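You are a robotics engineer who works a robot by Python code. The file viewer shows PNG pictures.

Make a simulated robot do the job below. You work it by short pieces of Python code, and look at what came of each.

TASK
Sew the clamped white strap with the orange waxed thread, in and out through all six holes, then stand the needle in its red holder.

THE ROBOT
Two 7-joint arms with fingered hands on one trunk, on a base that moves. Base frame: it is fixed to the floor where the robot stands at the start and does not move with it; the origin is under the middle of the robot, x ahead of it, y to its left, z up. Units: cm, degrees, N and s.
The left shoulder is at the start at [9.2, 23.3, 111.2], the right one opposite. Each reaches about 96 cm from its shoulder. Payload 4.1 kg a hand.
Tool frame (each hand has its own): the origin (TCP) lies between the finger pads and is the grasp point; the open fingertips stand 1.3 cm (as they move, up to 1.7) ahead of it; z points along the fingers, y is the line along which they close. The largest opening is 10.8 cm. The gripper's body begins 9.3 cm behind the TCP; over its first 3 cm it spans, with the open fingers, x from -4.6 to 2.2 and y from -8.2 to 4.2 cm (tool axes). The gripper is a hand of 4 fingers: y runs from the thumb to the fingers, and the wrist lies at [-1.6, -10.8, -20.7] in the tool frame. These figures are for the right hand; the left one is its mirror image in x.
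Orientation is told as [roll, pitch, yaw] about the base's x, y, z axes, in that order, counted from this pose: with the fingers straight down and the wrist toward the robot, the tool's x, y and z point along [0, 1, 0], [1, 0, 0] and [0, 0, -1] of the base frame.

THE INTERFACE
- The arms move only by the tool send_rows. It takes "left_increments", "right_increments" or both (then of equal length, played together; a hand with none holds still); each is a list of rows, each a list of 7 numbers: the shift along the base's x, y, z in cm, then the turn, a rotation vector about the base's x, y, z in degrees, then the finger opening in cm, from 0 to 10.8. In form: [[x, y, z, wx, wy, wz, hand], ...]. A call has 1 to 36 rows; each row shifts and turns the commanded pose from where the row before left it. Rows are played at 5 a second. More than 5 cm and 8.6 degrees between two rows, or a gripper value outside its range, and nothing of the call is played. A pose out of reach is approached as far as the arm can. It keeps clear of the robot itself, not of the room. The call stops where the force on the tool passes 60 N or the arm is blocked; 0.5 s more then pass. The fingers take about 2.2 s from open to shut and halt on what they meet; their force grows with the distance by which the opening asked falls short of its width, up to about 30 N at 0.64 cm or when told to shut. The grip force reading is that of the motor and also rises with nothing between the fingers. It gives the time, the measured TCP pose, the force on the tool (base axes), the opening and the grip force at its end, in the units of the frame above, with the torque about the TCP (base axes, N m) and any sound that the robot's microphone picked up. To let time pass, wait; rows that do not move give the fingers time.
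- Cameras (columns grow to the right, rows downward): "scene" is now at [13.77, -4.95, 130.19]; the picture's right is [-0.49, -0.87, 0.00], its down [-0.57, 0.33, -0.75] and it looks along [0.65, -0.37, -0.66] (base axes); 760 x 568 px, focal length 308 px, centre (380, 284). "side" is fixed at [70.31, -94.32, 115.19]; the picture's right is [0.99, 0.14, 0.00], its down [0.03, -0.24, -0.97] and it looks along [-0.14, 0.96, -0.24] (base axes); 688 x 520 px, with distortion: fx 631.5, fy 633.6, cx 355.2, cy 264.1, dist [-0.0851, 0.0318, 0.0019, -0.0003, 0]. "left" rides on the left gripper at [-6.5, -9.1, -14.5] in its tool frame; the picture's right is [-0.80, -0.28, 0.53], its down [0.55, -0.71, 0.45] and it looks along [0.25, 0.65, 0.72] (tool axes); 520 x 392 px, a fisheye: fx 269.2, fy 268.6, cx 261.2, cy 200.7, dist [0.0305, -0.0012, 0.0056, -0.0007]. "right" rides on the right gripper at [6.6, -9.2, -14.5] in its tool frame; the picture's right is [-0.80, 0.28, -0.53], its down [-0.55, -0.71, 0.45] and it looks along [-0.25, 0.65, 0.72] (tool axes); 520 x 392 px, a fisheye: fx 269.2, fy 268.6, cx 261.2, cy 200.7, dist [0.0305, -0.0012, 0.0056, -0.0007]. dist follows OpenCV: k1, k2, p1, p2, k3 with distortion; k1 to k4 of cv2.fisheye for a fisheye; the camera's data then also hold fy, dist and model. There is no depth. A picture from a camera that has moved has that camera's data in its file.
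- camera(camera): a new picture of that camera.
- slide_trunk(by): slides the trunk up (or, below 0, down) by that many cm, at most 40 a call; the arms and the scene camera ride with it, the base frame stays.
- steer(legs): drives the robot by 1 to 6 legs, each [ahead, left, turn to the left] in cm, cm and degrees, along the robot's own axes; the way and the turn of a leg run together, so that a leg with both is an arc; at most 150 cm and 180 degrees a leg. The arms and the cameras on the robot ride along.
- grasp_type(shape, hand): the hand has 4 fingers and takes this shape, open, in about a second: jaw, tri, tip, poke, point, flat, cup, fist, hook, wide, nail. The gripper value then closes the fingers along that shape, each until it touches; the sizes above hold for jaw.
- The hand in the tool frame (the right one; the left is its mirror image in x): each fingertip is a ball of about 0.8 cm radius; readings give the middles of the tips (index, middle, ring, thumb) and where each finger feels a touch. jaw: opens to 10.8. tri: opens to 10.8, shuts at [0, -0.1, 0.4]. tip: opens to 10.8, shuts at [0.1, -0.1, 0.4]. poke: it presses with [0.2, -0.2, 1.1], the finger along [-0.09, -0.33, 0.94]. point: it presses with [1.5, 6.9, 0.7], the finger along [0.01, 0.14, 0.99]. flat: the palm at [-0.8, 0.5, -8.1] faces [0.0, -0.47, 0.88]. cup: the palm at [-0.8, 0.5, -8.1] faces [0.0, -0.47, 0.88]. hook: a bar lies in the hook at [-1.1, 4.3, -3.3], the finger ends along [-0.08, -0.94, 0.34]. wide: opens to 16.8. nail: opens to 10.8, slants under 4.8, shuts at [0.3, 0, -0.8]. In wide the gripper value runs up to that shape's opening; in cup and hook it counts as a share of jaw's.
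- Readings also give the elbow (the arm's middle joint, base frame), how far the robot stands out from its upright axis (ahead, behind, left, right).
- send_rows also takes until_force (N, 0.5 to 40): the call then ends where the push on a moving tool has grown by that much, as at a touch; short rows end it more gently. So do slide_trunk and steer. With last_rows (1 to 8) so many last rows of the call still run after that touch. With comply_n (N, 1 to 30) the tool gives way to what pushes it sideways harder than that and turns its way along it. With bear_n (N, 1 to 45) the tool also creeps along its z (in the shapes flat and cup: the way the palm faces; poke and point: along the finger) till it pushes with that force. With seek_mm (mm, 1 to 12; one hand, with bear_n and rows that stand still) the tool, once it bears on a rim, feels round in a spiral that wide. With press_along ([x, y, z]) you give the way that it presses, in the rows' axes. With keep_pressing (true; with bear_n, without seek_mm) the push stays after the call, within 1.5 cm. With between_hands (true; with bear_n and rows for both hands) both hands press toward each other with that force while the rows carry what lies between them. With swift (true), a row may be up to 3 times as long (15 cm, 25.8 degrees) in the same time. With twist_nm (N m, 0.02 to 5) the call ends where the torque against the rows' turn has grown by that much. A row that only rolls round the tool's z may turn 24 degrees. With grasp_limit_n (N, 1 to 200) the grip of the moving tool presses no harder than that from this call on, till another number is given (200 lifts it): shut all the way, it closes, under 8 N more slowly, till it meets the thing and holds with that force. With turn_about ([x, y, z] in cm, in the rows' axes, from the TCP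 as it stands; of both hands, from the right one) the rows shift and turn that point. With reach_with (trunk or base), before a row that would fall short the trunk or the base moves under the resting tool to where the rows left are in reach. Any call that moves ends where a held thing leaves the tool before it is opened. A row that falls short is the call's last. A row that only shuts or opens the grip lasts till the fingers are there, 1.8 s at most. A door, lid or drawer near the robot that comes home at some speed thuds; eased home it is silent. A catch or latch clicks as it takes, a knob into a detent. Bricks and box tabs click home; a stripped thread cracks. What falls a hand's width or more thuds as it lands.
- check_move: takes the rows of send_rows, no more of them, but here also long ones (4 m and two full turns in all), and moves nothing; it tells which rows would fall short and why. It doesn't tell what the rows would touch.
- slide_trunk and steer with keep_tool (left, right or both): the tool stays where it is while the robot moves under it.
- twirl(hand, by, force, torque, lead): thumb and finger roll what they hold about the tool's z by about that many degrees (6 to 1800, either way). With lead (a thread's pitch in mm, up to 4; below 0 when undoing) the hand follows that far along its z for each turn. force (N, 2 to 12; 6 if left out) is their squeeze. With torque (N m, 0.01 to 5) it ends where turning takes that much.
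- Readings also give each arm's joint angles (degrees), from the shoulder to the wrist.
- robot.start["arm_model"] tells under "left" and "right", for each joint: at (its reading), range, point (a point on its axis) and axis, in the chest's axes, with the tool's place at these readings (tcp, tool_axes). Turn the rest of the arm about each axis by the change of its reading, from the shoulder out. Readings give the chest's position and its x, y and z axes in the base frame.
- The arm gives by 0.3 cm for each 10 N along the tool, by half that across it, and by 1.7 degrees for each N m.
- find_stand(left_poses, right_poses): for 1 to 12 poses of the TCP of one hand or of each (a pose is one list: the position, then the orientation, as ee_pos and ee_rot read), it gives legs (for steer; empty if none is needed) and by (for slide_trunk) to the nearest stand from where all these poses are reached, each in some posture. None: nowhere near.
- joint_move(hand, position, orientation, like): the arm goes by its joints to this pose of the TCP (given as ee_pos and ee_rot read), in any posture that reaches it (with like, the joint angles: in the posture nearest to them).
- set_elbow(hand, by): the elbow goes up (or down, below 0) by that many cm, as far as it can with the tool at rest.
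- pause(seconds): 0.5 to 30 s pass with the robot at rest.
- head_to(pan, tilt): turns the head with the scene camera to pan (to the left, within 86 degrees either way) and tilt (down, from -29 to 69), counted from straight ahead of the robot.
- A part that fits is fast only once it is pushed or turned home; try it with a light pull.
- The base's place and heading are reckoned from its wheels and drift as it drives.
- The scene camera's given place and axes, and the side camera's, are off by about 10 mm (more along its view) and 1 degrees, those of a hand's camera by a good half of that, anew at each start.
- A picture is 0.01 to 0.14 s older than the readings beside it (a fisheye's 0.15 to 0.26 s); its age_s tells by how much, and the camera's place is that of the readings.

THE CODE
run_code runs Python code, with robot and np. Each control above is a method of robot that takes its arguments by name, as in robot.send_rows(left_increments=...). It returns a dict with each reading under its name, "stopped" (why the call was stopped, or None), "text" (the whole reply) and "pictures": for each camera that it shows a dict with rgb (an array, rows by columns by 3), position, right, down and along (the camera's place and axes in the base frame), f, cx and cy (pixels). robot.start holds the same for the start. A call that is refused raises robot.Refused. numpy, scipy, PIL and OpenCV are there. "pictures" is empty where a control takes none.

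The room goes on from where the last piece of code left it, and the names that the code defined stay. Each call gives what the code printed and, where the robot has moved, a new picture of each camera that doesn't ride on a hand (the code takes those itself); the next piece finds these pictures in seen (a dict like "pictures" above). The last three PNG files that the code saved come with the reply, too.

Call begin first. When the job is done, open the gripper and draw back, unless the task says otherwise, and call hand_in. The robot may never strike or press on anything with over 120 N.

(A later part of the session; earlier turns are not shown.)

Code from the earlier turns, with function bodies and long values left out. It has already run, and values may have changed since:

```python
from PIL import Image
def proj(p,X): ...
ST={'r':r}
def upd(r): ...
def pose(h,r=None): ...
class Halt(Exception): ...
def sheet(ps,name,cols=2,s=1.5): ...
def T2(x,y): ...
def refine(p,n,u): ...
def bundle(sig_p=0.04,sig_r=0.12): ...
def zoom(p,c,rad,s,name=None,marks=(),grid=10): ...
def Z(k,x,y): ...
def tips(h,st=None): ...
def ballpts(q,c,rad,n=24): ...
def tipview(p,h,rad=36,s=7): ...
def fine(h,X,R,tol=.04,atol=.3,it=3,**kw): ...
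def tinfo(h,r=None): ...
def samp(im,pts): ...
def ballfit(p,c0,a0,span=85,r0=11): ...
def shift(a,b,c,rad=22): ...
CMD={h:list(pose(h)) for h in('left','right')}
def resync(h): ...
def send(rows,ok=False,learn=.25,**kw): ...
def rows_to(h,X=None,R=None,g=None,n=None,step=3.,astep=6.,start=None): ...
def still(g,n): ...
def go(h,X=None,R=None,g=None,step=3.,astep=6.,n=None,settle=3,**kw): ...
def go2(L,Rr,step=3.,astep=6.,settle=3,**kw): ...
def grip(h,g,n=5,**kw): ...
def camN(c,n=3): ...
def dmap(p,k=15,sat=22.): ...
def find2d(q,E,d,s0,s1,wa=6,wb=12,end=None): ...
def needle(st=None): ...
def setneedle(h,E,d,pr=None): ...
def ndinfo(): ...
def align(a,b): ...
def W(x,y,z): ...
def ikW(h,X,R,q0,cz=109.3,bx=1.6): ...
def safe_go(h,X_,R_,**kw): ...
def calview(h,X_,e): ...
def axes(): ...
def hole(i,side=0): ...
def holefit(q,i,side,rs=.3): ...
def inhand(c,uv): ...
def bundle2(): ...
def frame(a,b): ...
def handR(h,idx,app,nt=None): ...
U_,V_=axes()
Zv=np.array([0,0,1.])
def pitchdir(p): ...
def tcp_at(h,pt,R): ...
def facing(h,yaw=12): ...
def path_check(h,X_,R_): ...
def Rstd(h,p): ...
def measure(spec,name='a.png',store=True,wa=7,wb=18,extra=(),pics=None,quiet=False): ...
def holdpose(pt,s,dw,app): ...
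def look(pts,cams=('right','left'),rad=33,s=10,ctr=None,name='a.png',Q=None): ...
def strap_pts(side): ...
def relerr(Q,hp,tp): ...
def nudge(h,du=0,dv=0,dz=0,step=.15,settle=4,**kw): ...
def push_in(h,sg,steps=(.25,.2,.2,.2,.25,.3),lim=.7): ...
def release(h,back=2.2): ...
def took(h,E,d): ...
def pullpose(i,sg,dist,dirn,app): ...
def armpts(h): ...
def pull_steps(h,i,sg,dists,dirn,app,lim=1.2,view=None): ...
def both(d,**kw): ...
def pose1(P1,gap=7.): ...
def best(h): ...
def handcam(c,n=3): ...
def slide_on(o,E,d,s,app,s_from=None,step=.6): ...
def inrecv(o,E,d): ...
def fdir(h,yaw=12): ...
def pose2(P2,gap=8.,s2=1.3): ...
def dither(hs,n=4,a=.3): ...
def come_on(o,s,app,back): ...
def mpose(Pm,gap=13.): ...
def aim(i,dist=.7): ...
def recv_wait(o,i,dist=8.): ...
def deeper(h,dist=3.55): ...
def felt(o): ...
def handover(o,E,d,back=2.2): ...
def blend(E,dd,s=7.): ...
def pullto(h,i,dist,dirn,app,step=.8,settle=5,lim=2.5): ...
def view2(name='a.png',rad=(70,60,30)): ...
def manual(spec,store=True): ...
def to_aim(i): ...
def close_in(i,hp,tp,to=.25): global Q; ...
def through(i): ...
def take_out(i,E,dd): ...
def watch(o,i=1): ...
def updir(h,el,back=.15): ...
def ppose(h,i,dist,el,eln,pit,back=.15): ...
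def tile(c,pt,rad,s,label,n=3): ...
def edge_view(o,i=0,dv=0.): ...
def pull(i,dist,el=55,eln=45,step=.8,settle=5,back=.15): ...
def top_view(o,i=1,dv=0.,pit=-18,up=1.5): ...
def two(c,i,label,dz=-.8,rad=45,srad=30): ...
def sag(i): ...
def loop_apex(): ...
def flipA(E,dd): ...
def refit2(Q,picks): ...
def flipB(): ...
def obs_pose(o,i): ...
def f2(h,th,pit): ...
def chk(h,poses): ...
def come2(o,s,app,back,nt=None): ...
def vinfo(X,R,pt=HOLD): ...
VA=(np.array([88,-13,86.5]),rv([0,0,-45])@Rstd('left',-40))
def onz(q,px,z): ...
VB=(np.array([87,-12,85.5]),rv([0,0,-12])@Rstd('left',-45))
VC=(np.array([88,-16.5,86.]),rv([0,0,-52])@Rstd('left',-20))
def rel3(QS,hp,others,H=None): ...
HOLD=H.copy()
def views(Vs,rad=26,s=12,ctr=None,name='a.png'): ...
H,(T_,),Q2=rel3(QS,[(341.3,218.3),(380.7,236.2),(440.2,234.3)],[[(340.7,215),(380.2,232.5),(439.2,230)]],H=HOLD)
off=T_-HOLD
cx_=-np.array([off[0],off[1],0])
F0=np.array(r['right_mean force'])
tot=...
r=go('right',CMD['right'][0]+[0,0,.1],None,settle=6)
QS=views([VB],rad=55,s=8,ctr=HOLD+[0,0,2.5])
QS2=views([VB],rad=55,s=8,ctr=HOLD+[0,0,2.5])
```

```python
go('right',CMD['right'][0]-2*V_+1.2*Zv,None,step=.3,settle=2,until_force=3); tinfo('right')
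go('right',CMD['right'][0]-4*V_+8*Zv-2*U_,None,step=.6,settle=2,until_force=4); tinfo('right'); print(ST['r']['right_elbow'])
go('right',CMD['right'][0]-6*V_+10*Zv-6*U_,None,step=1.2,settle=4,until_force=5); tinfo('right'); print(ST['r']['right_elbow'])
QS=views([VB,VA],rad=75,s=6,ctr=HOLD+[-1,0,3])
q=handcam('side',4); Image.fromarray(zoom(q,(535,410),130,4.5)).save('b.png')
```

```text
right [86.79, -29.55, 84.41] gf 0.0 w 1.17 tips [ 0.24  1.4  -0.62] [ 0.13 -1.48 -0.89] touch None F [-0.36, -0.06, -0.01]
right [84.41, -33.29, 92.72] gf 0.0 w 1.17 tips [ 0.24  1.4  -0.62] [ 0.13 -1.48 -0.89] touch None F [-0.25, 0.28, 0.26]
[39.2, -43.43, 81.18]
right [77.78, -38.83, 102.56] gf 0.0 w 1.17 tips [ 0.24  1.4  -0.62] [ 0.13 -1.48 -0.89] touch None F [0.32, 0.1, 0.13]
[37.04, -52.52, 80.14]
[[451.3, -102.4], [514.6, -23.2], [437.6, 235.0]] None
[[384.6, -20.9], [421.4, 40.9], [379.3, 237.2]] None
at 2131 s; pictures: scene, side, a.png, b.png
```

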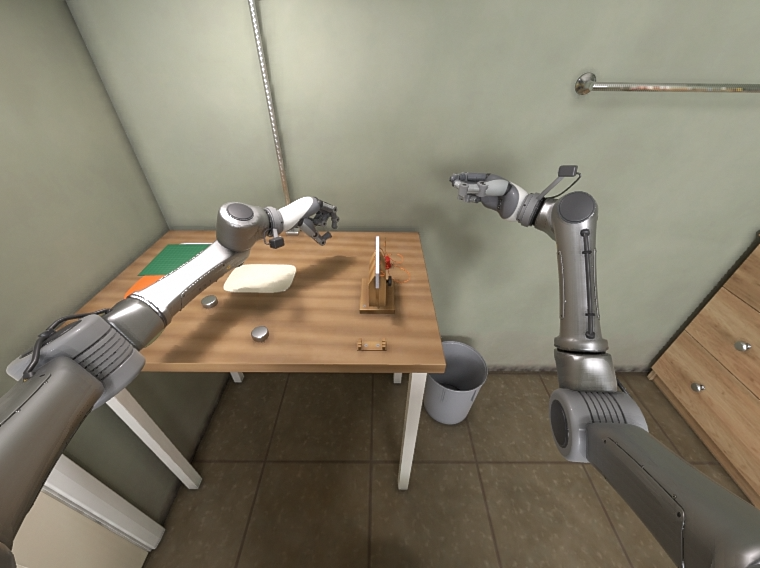

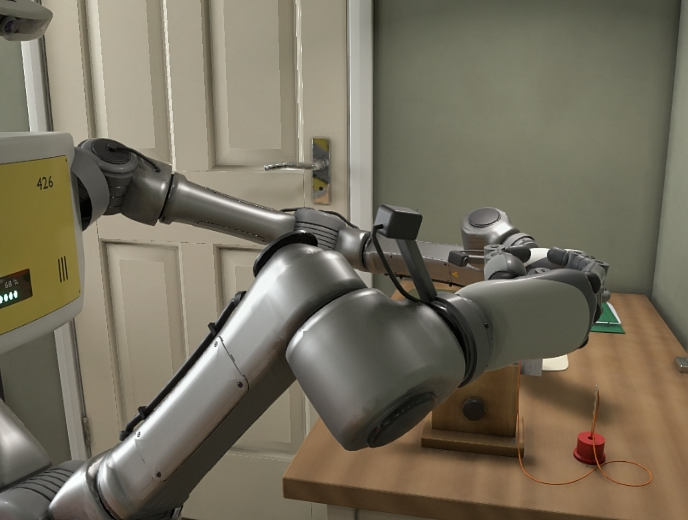

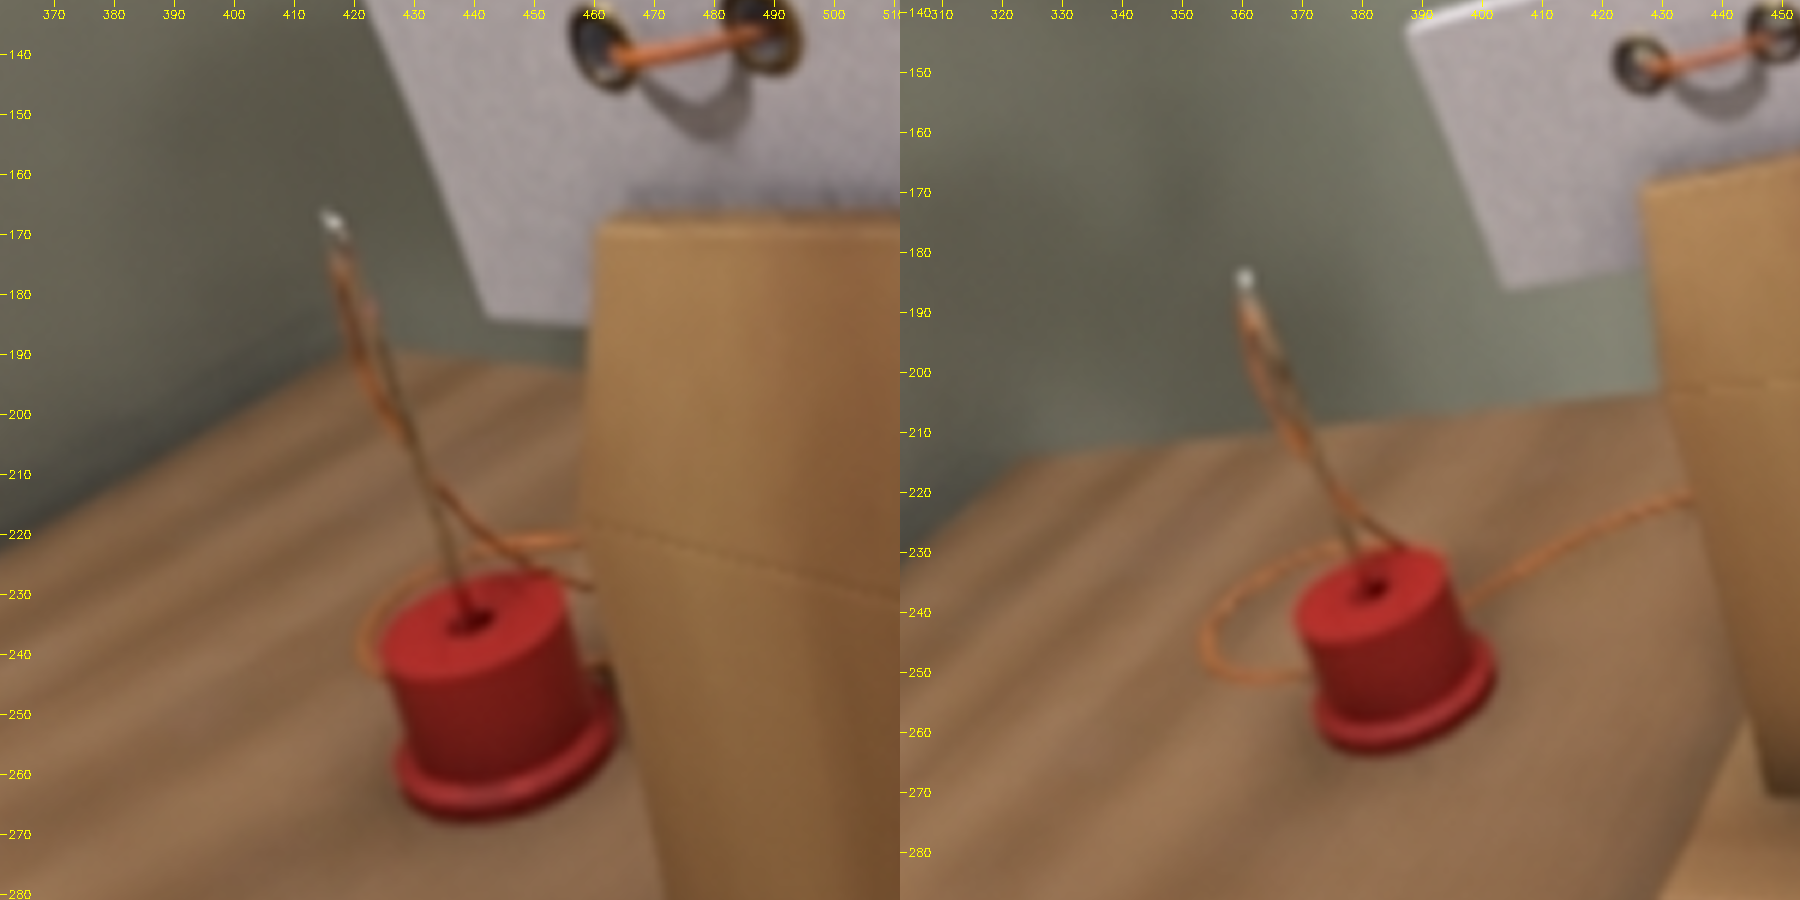

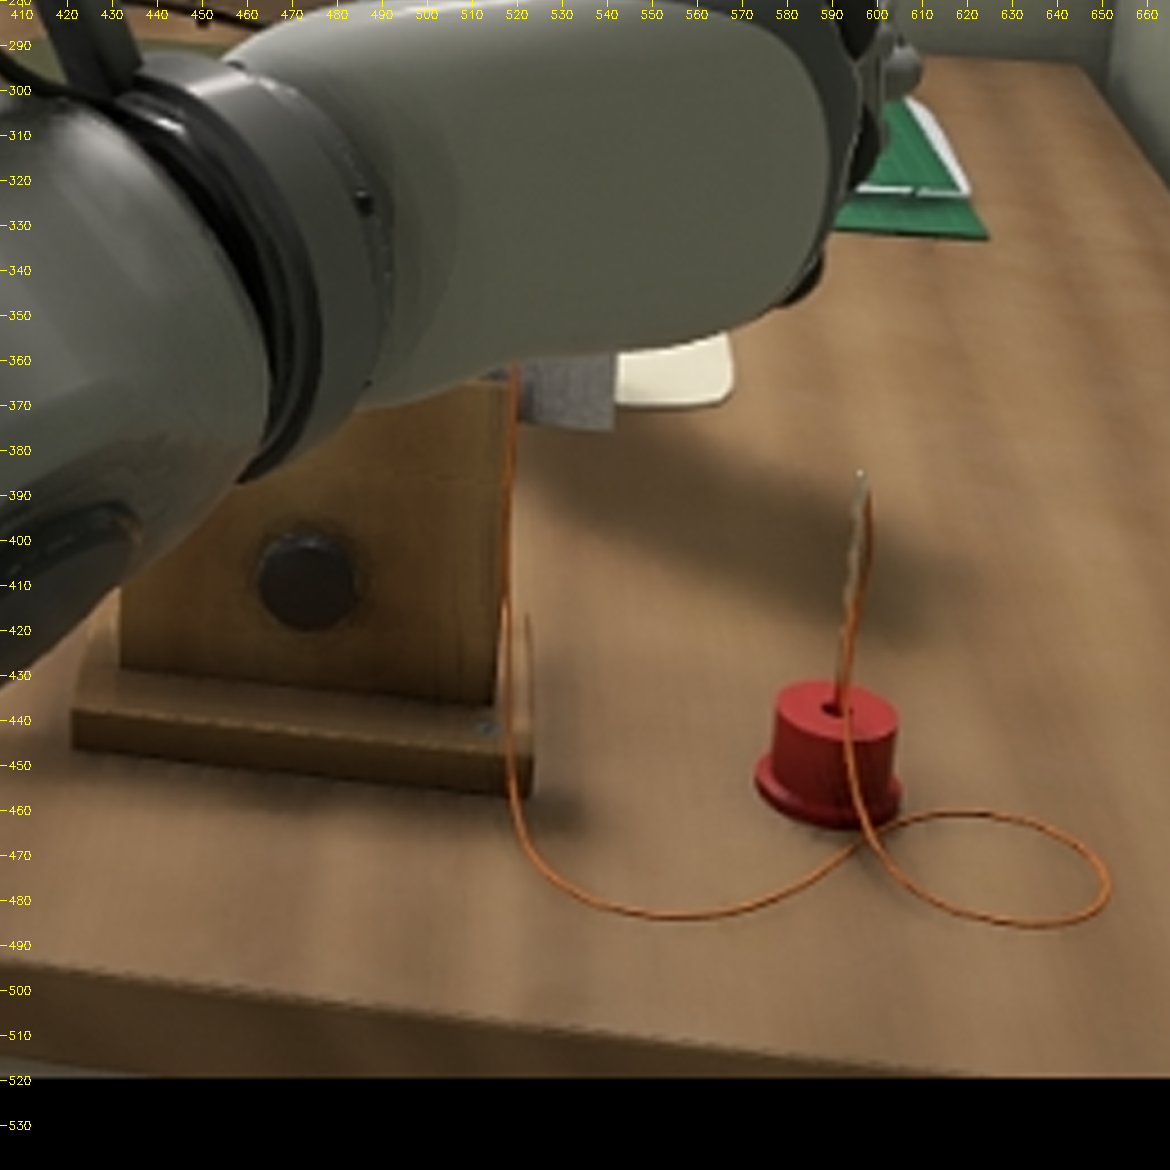

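```python
r=robot.slide_trunk(by=11); upd(r); CMD['left']=list(pose('left')); CMD['right']=list(pose('right')); print(r['left_elbow'],r['right_elbow'],pose('left')[0],pose('right')[0])
XR,RR=watch('right',3); XR=XR-2.5*V_+1.5*Zv; XL,RL=watch('left',3); XL=XL+1.5*V_+Zv
path_check('right',XR+[0,-3,10],RR); path_check('left',XL+[0,2,6],RL)
go('right',XR+[0,-3,10],RR,step=1.2,astep=4,settle=0,until_force=6); go('left',XL+[0,2,6],RL,step=1.2,astep=4,settle=0,until_force=6)
print(ST['r']['left_elbow'],ST['r']['right_elbow'])
path_check('right',XR,RR); path_check('left',XL,RL)
go('right',XR,RR,step=1,settle=4,until_force=4); go('left',XL,RL,step=1,settle=4,until_force=4)
print(ST['r']['left_elbow'],ST['r']['right_elbow'])
for c,nm,sd in (('right','a.png',-1),('left','b.png',1)):
    q=handcam(c,5); pts=proj(q,[hole(k,sd) for k in range(-1,6)]); Image.fromarray(zoom(q,pts.mean(0),80,7)).save(nm)
```

```text
[45.08, 17.82, 101.63] [36.7, -52.93, 91.31] [ 88.22 -12.95  97.26] [ 77.87 -38.71 113.48]
right every row is in reach
left every row is in reach
[40.81, 28.92, 112.98] [32.09, -58.61, 89.28]
right every row is in reach
left every row is in reach
[40.9, 27.2, 106.85] [28.4, -55.35, 84.8]
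at 2152 s; pictures: scene, side, a.png, b.png
```

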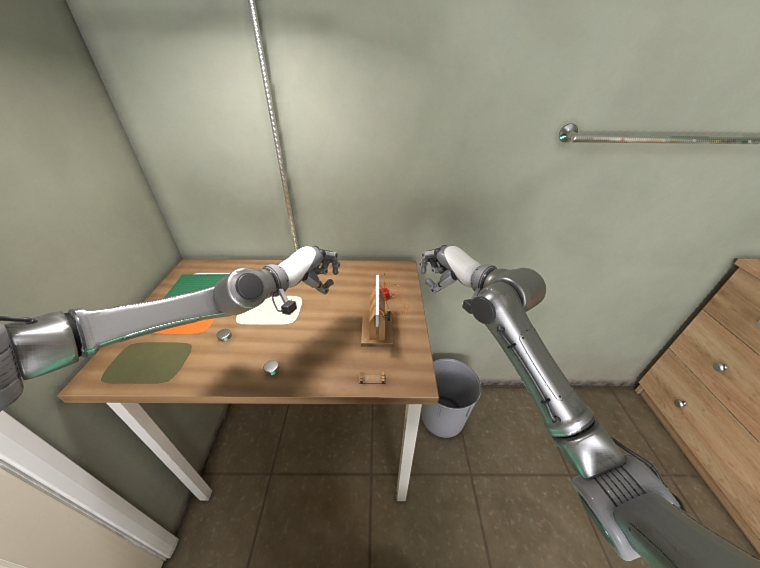

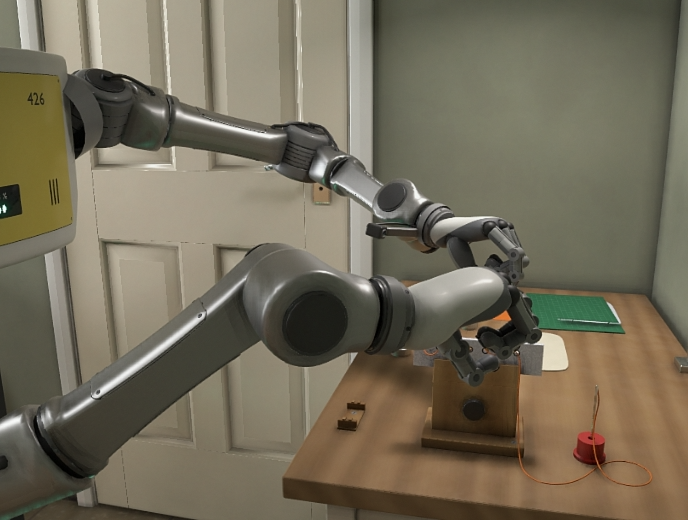

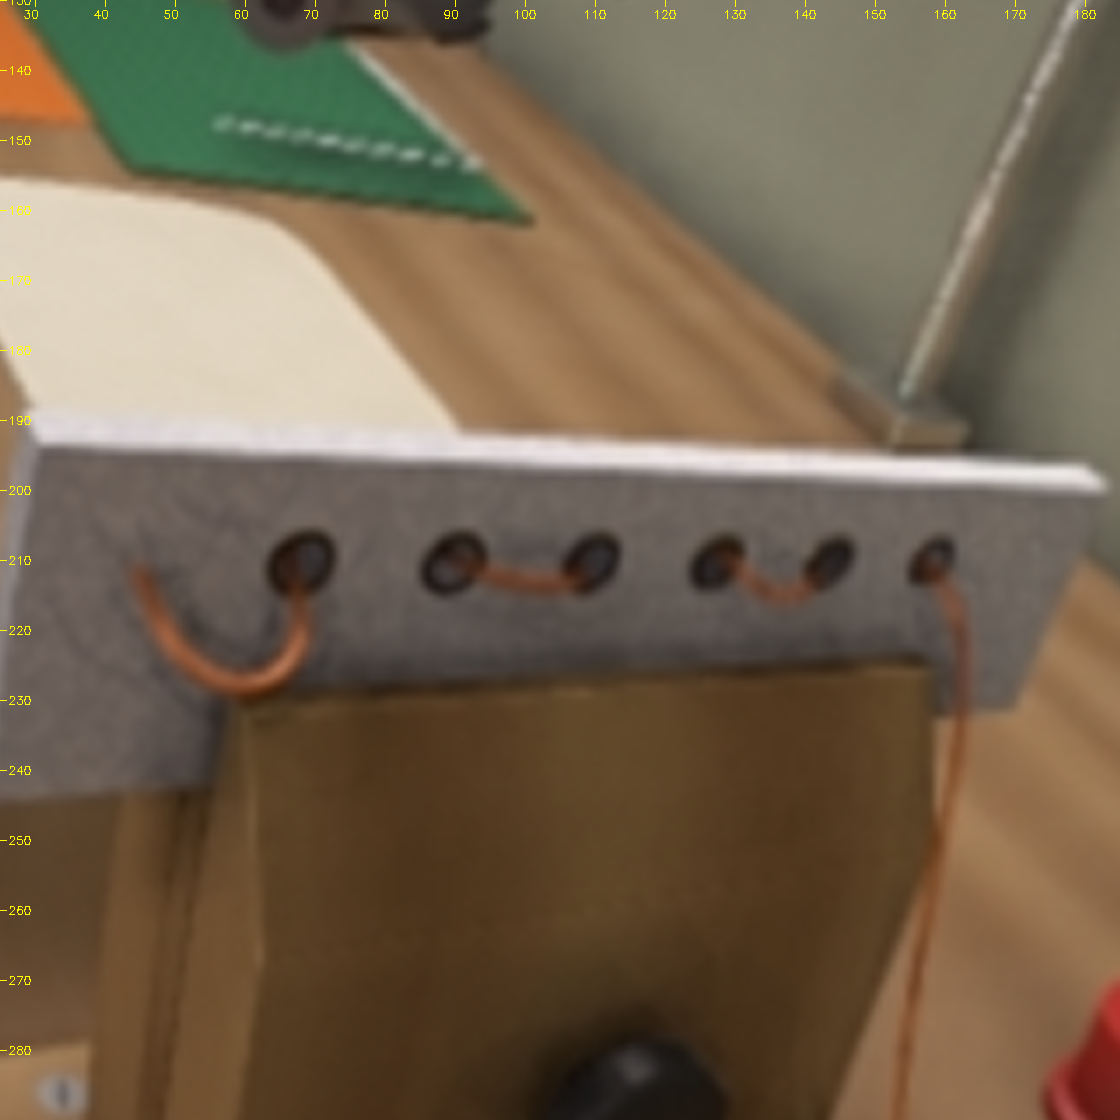

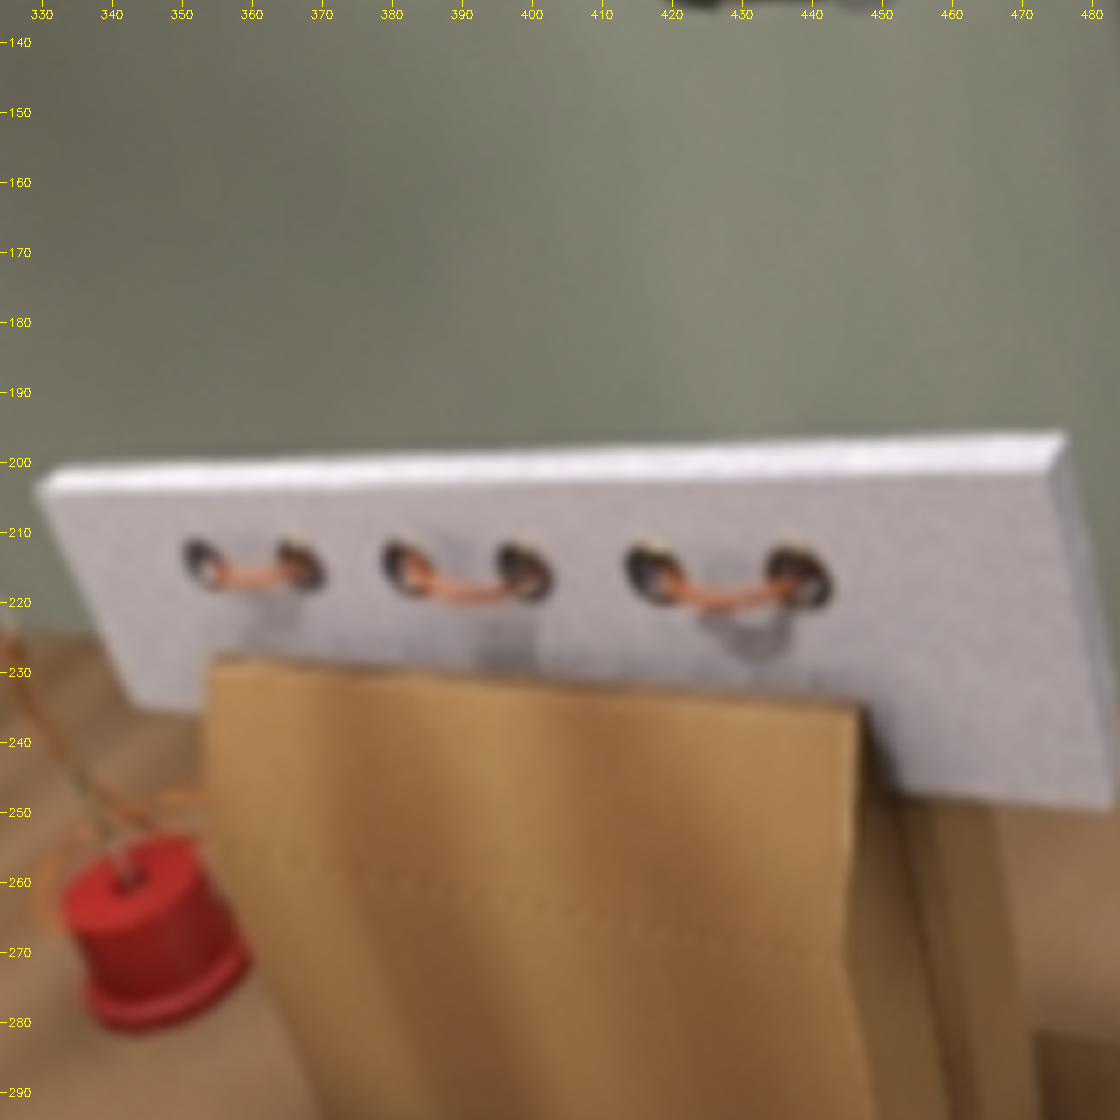

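```python
for h,dv in (('right',[-4,-6,16]),('left',[-4,3,16])):
    X=CMD[h][0]+np.array(dv); path_check(h,X,CMD[h][1]); go(h,X,None,step=1.5,settle=0,until_force=6)
for h,dv in (('right',[-6,-2,10]),('left',[-6,0,4])):
    X=CMD[h][0]+np.array(dv); path_check(h,X,CMD[h][1]); go(h,X,None,step=1.5,settle=2,until_force=6)
print(ST['r']['left_elbow'],ST['r']['right_elbow'])
grip('left',9,10); grip('right',9,10)
r=robot.pause(seconds=8); upd(r); print(r['left_ee_pos'],r['right_ee_pos'],r['left_gripper_width'],r['right_gripper_width'],r['stops so far'])
q=handcam('side',4); Image.fromarray(zoom(q,(530,400),130,4.5)).save('a.png')
s0=robot.start['pictures']
print(list(s0))
Image.fromarray(np.hstack([s0['side']['rgb'],q['rgb'].astype(np.uint8)])).save('b.png')
```

```text
right every row is in reach
left every row is in reach
right every row is in reach
left every row is in reach
[34.09, 32.73, 128.24] [33.04, -65.99, 96.39]
[67.74, -10.1, 110.77] [65.94, -43.1, 117.06] 8.91 8.82 1
['scene', 'right', 'left', 'side']
at 2192 s; pictures: scene, side, a.png, b.png
```

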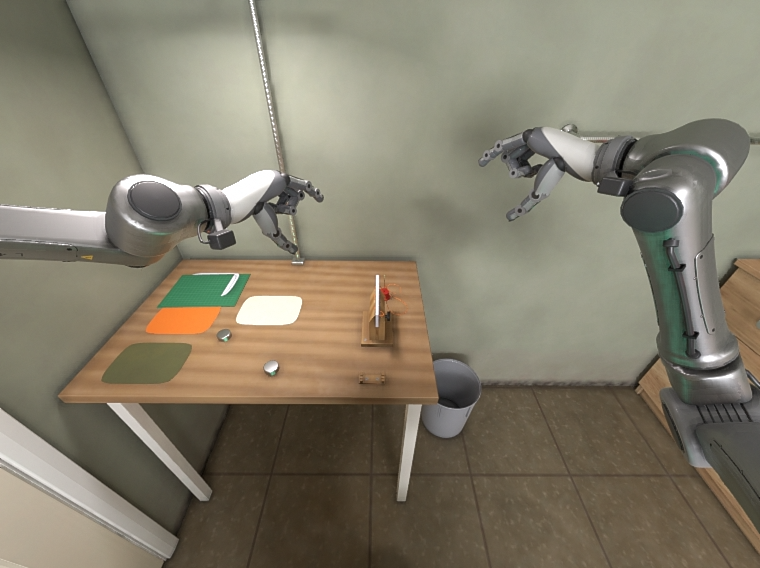

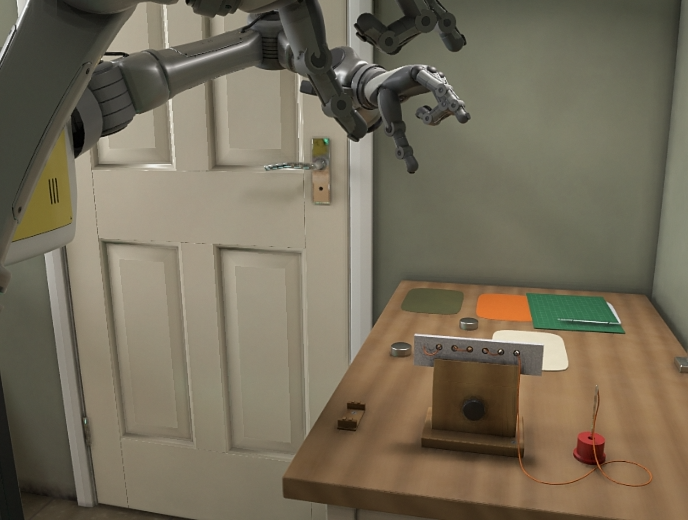

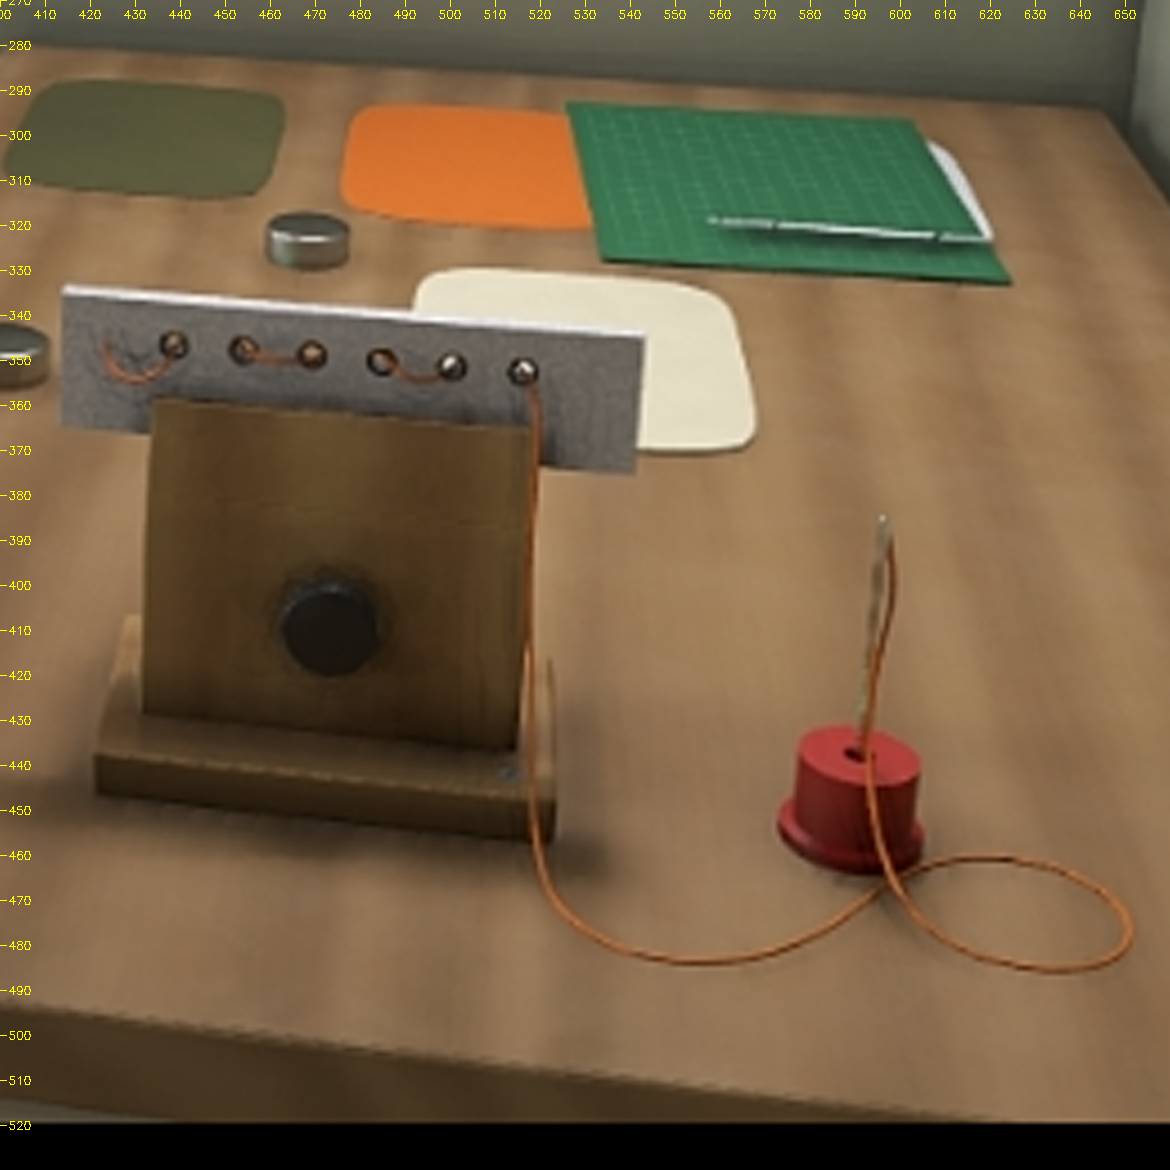

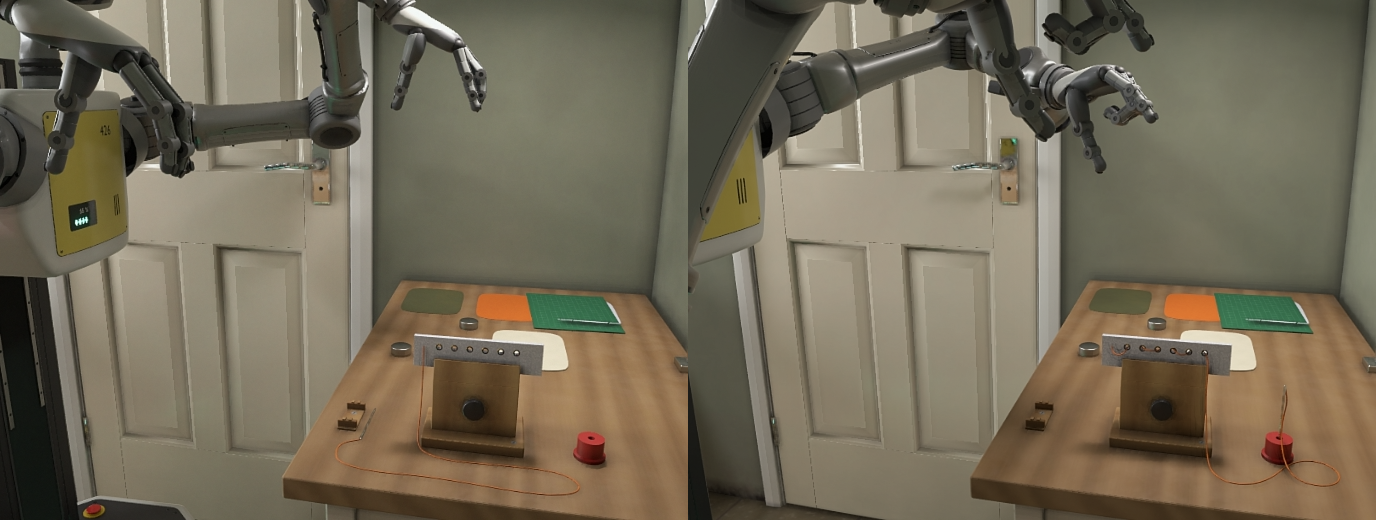

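Request:
hand_in()

```text
Handed in.
```

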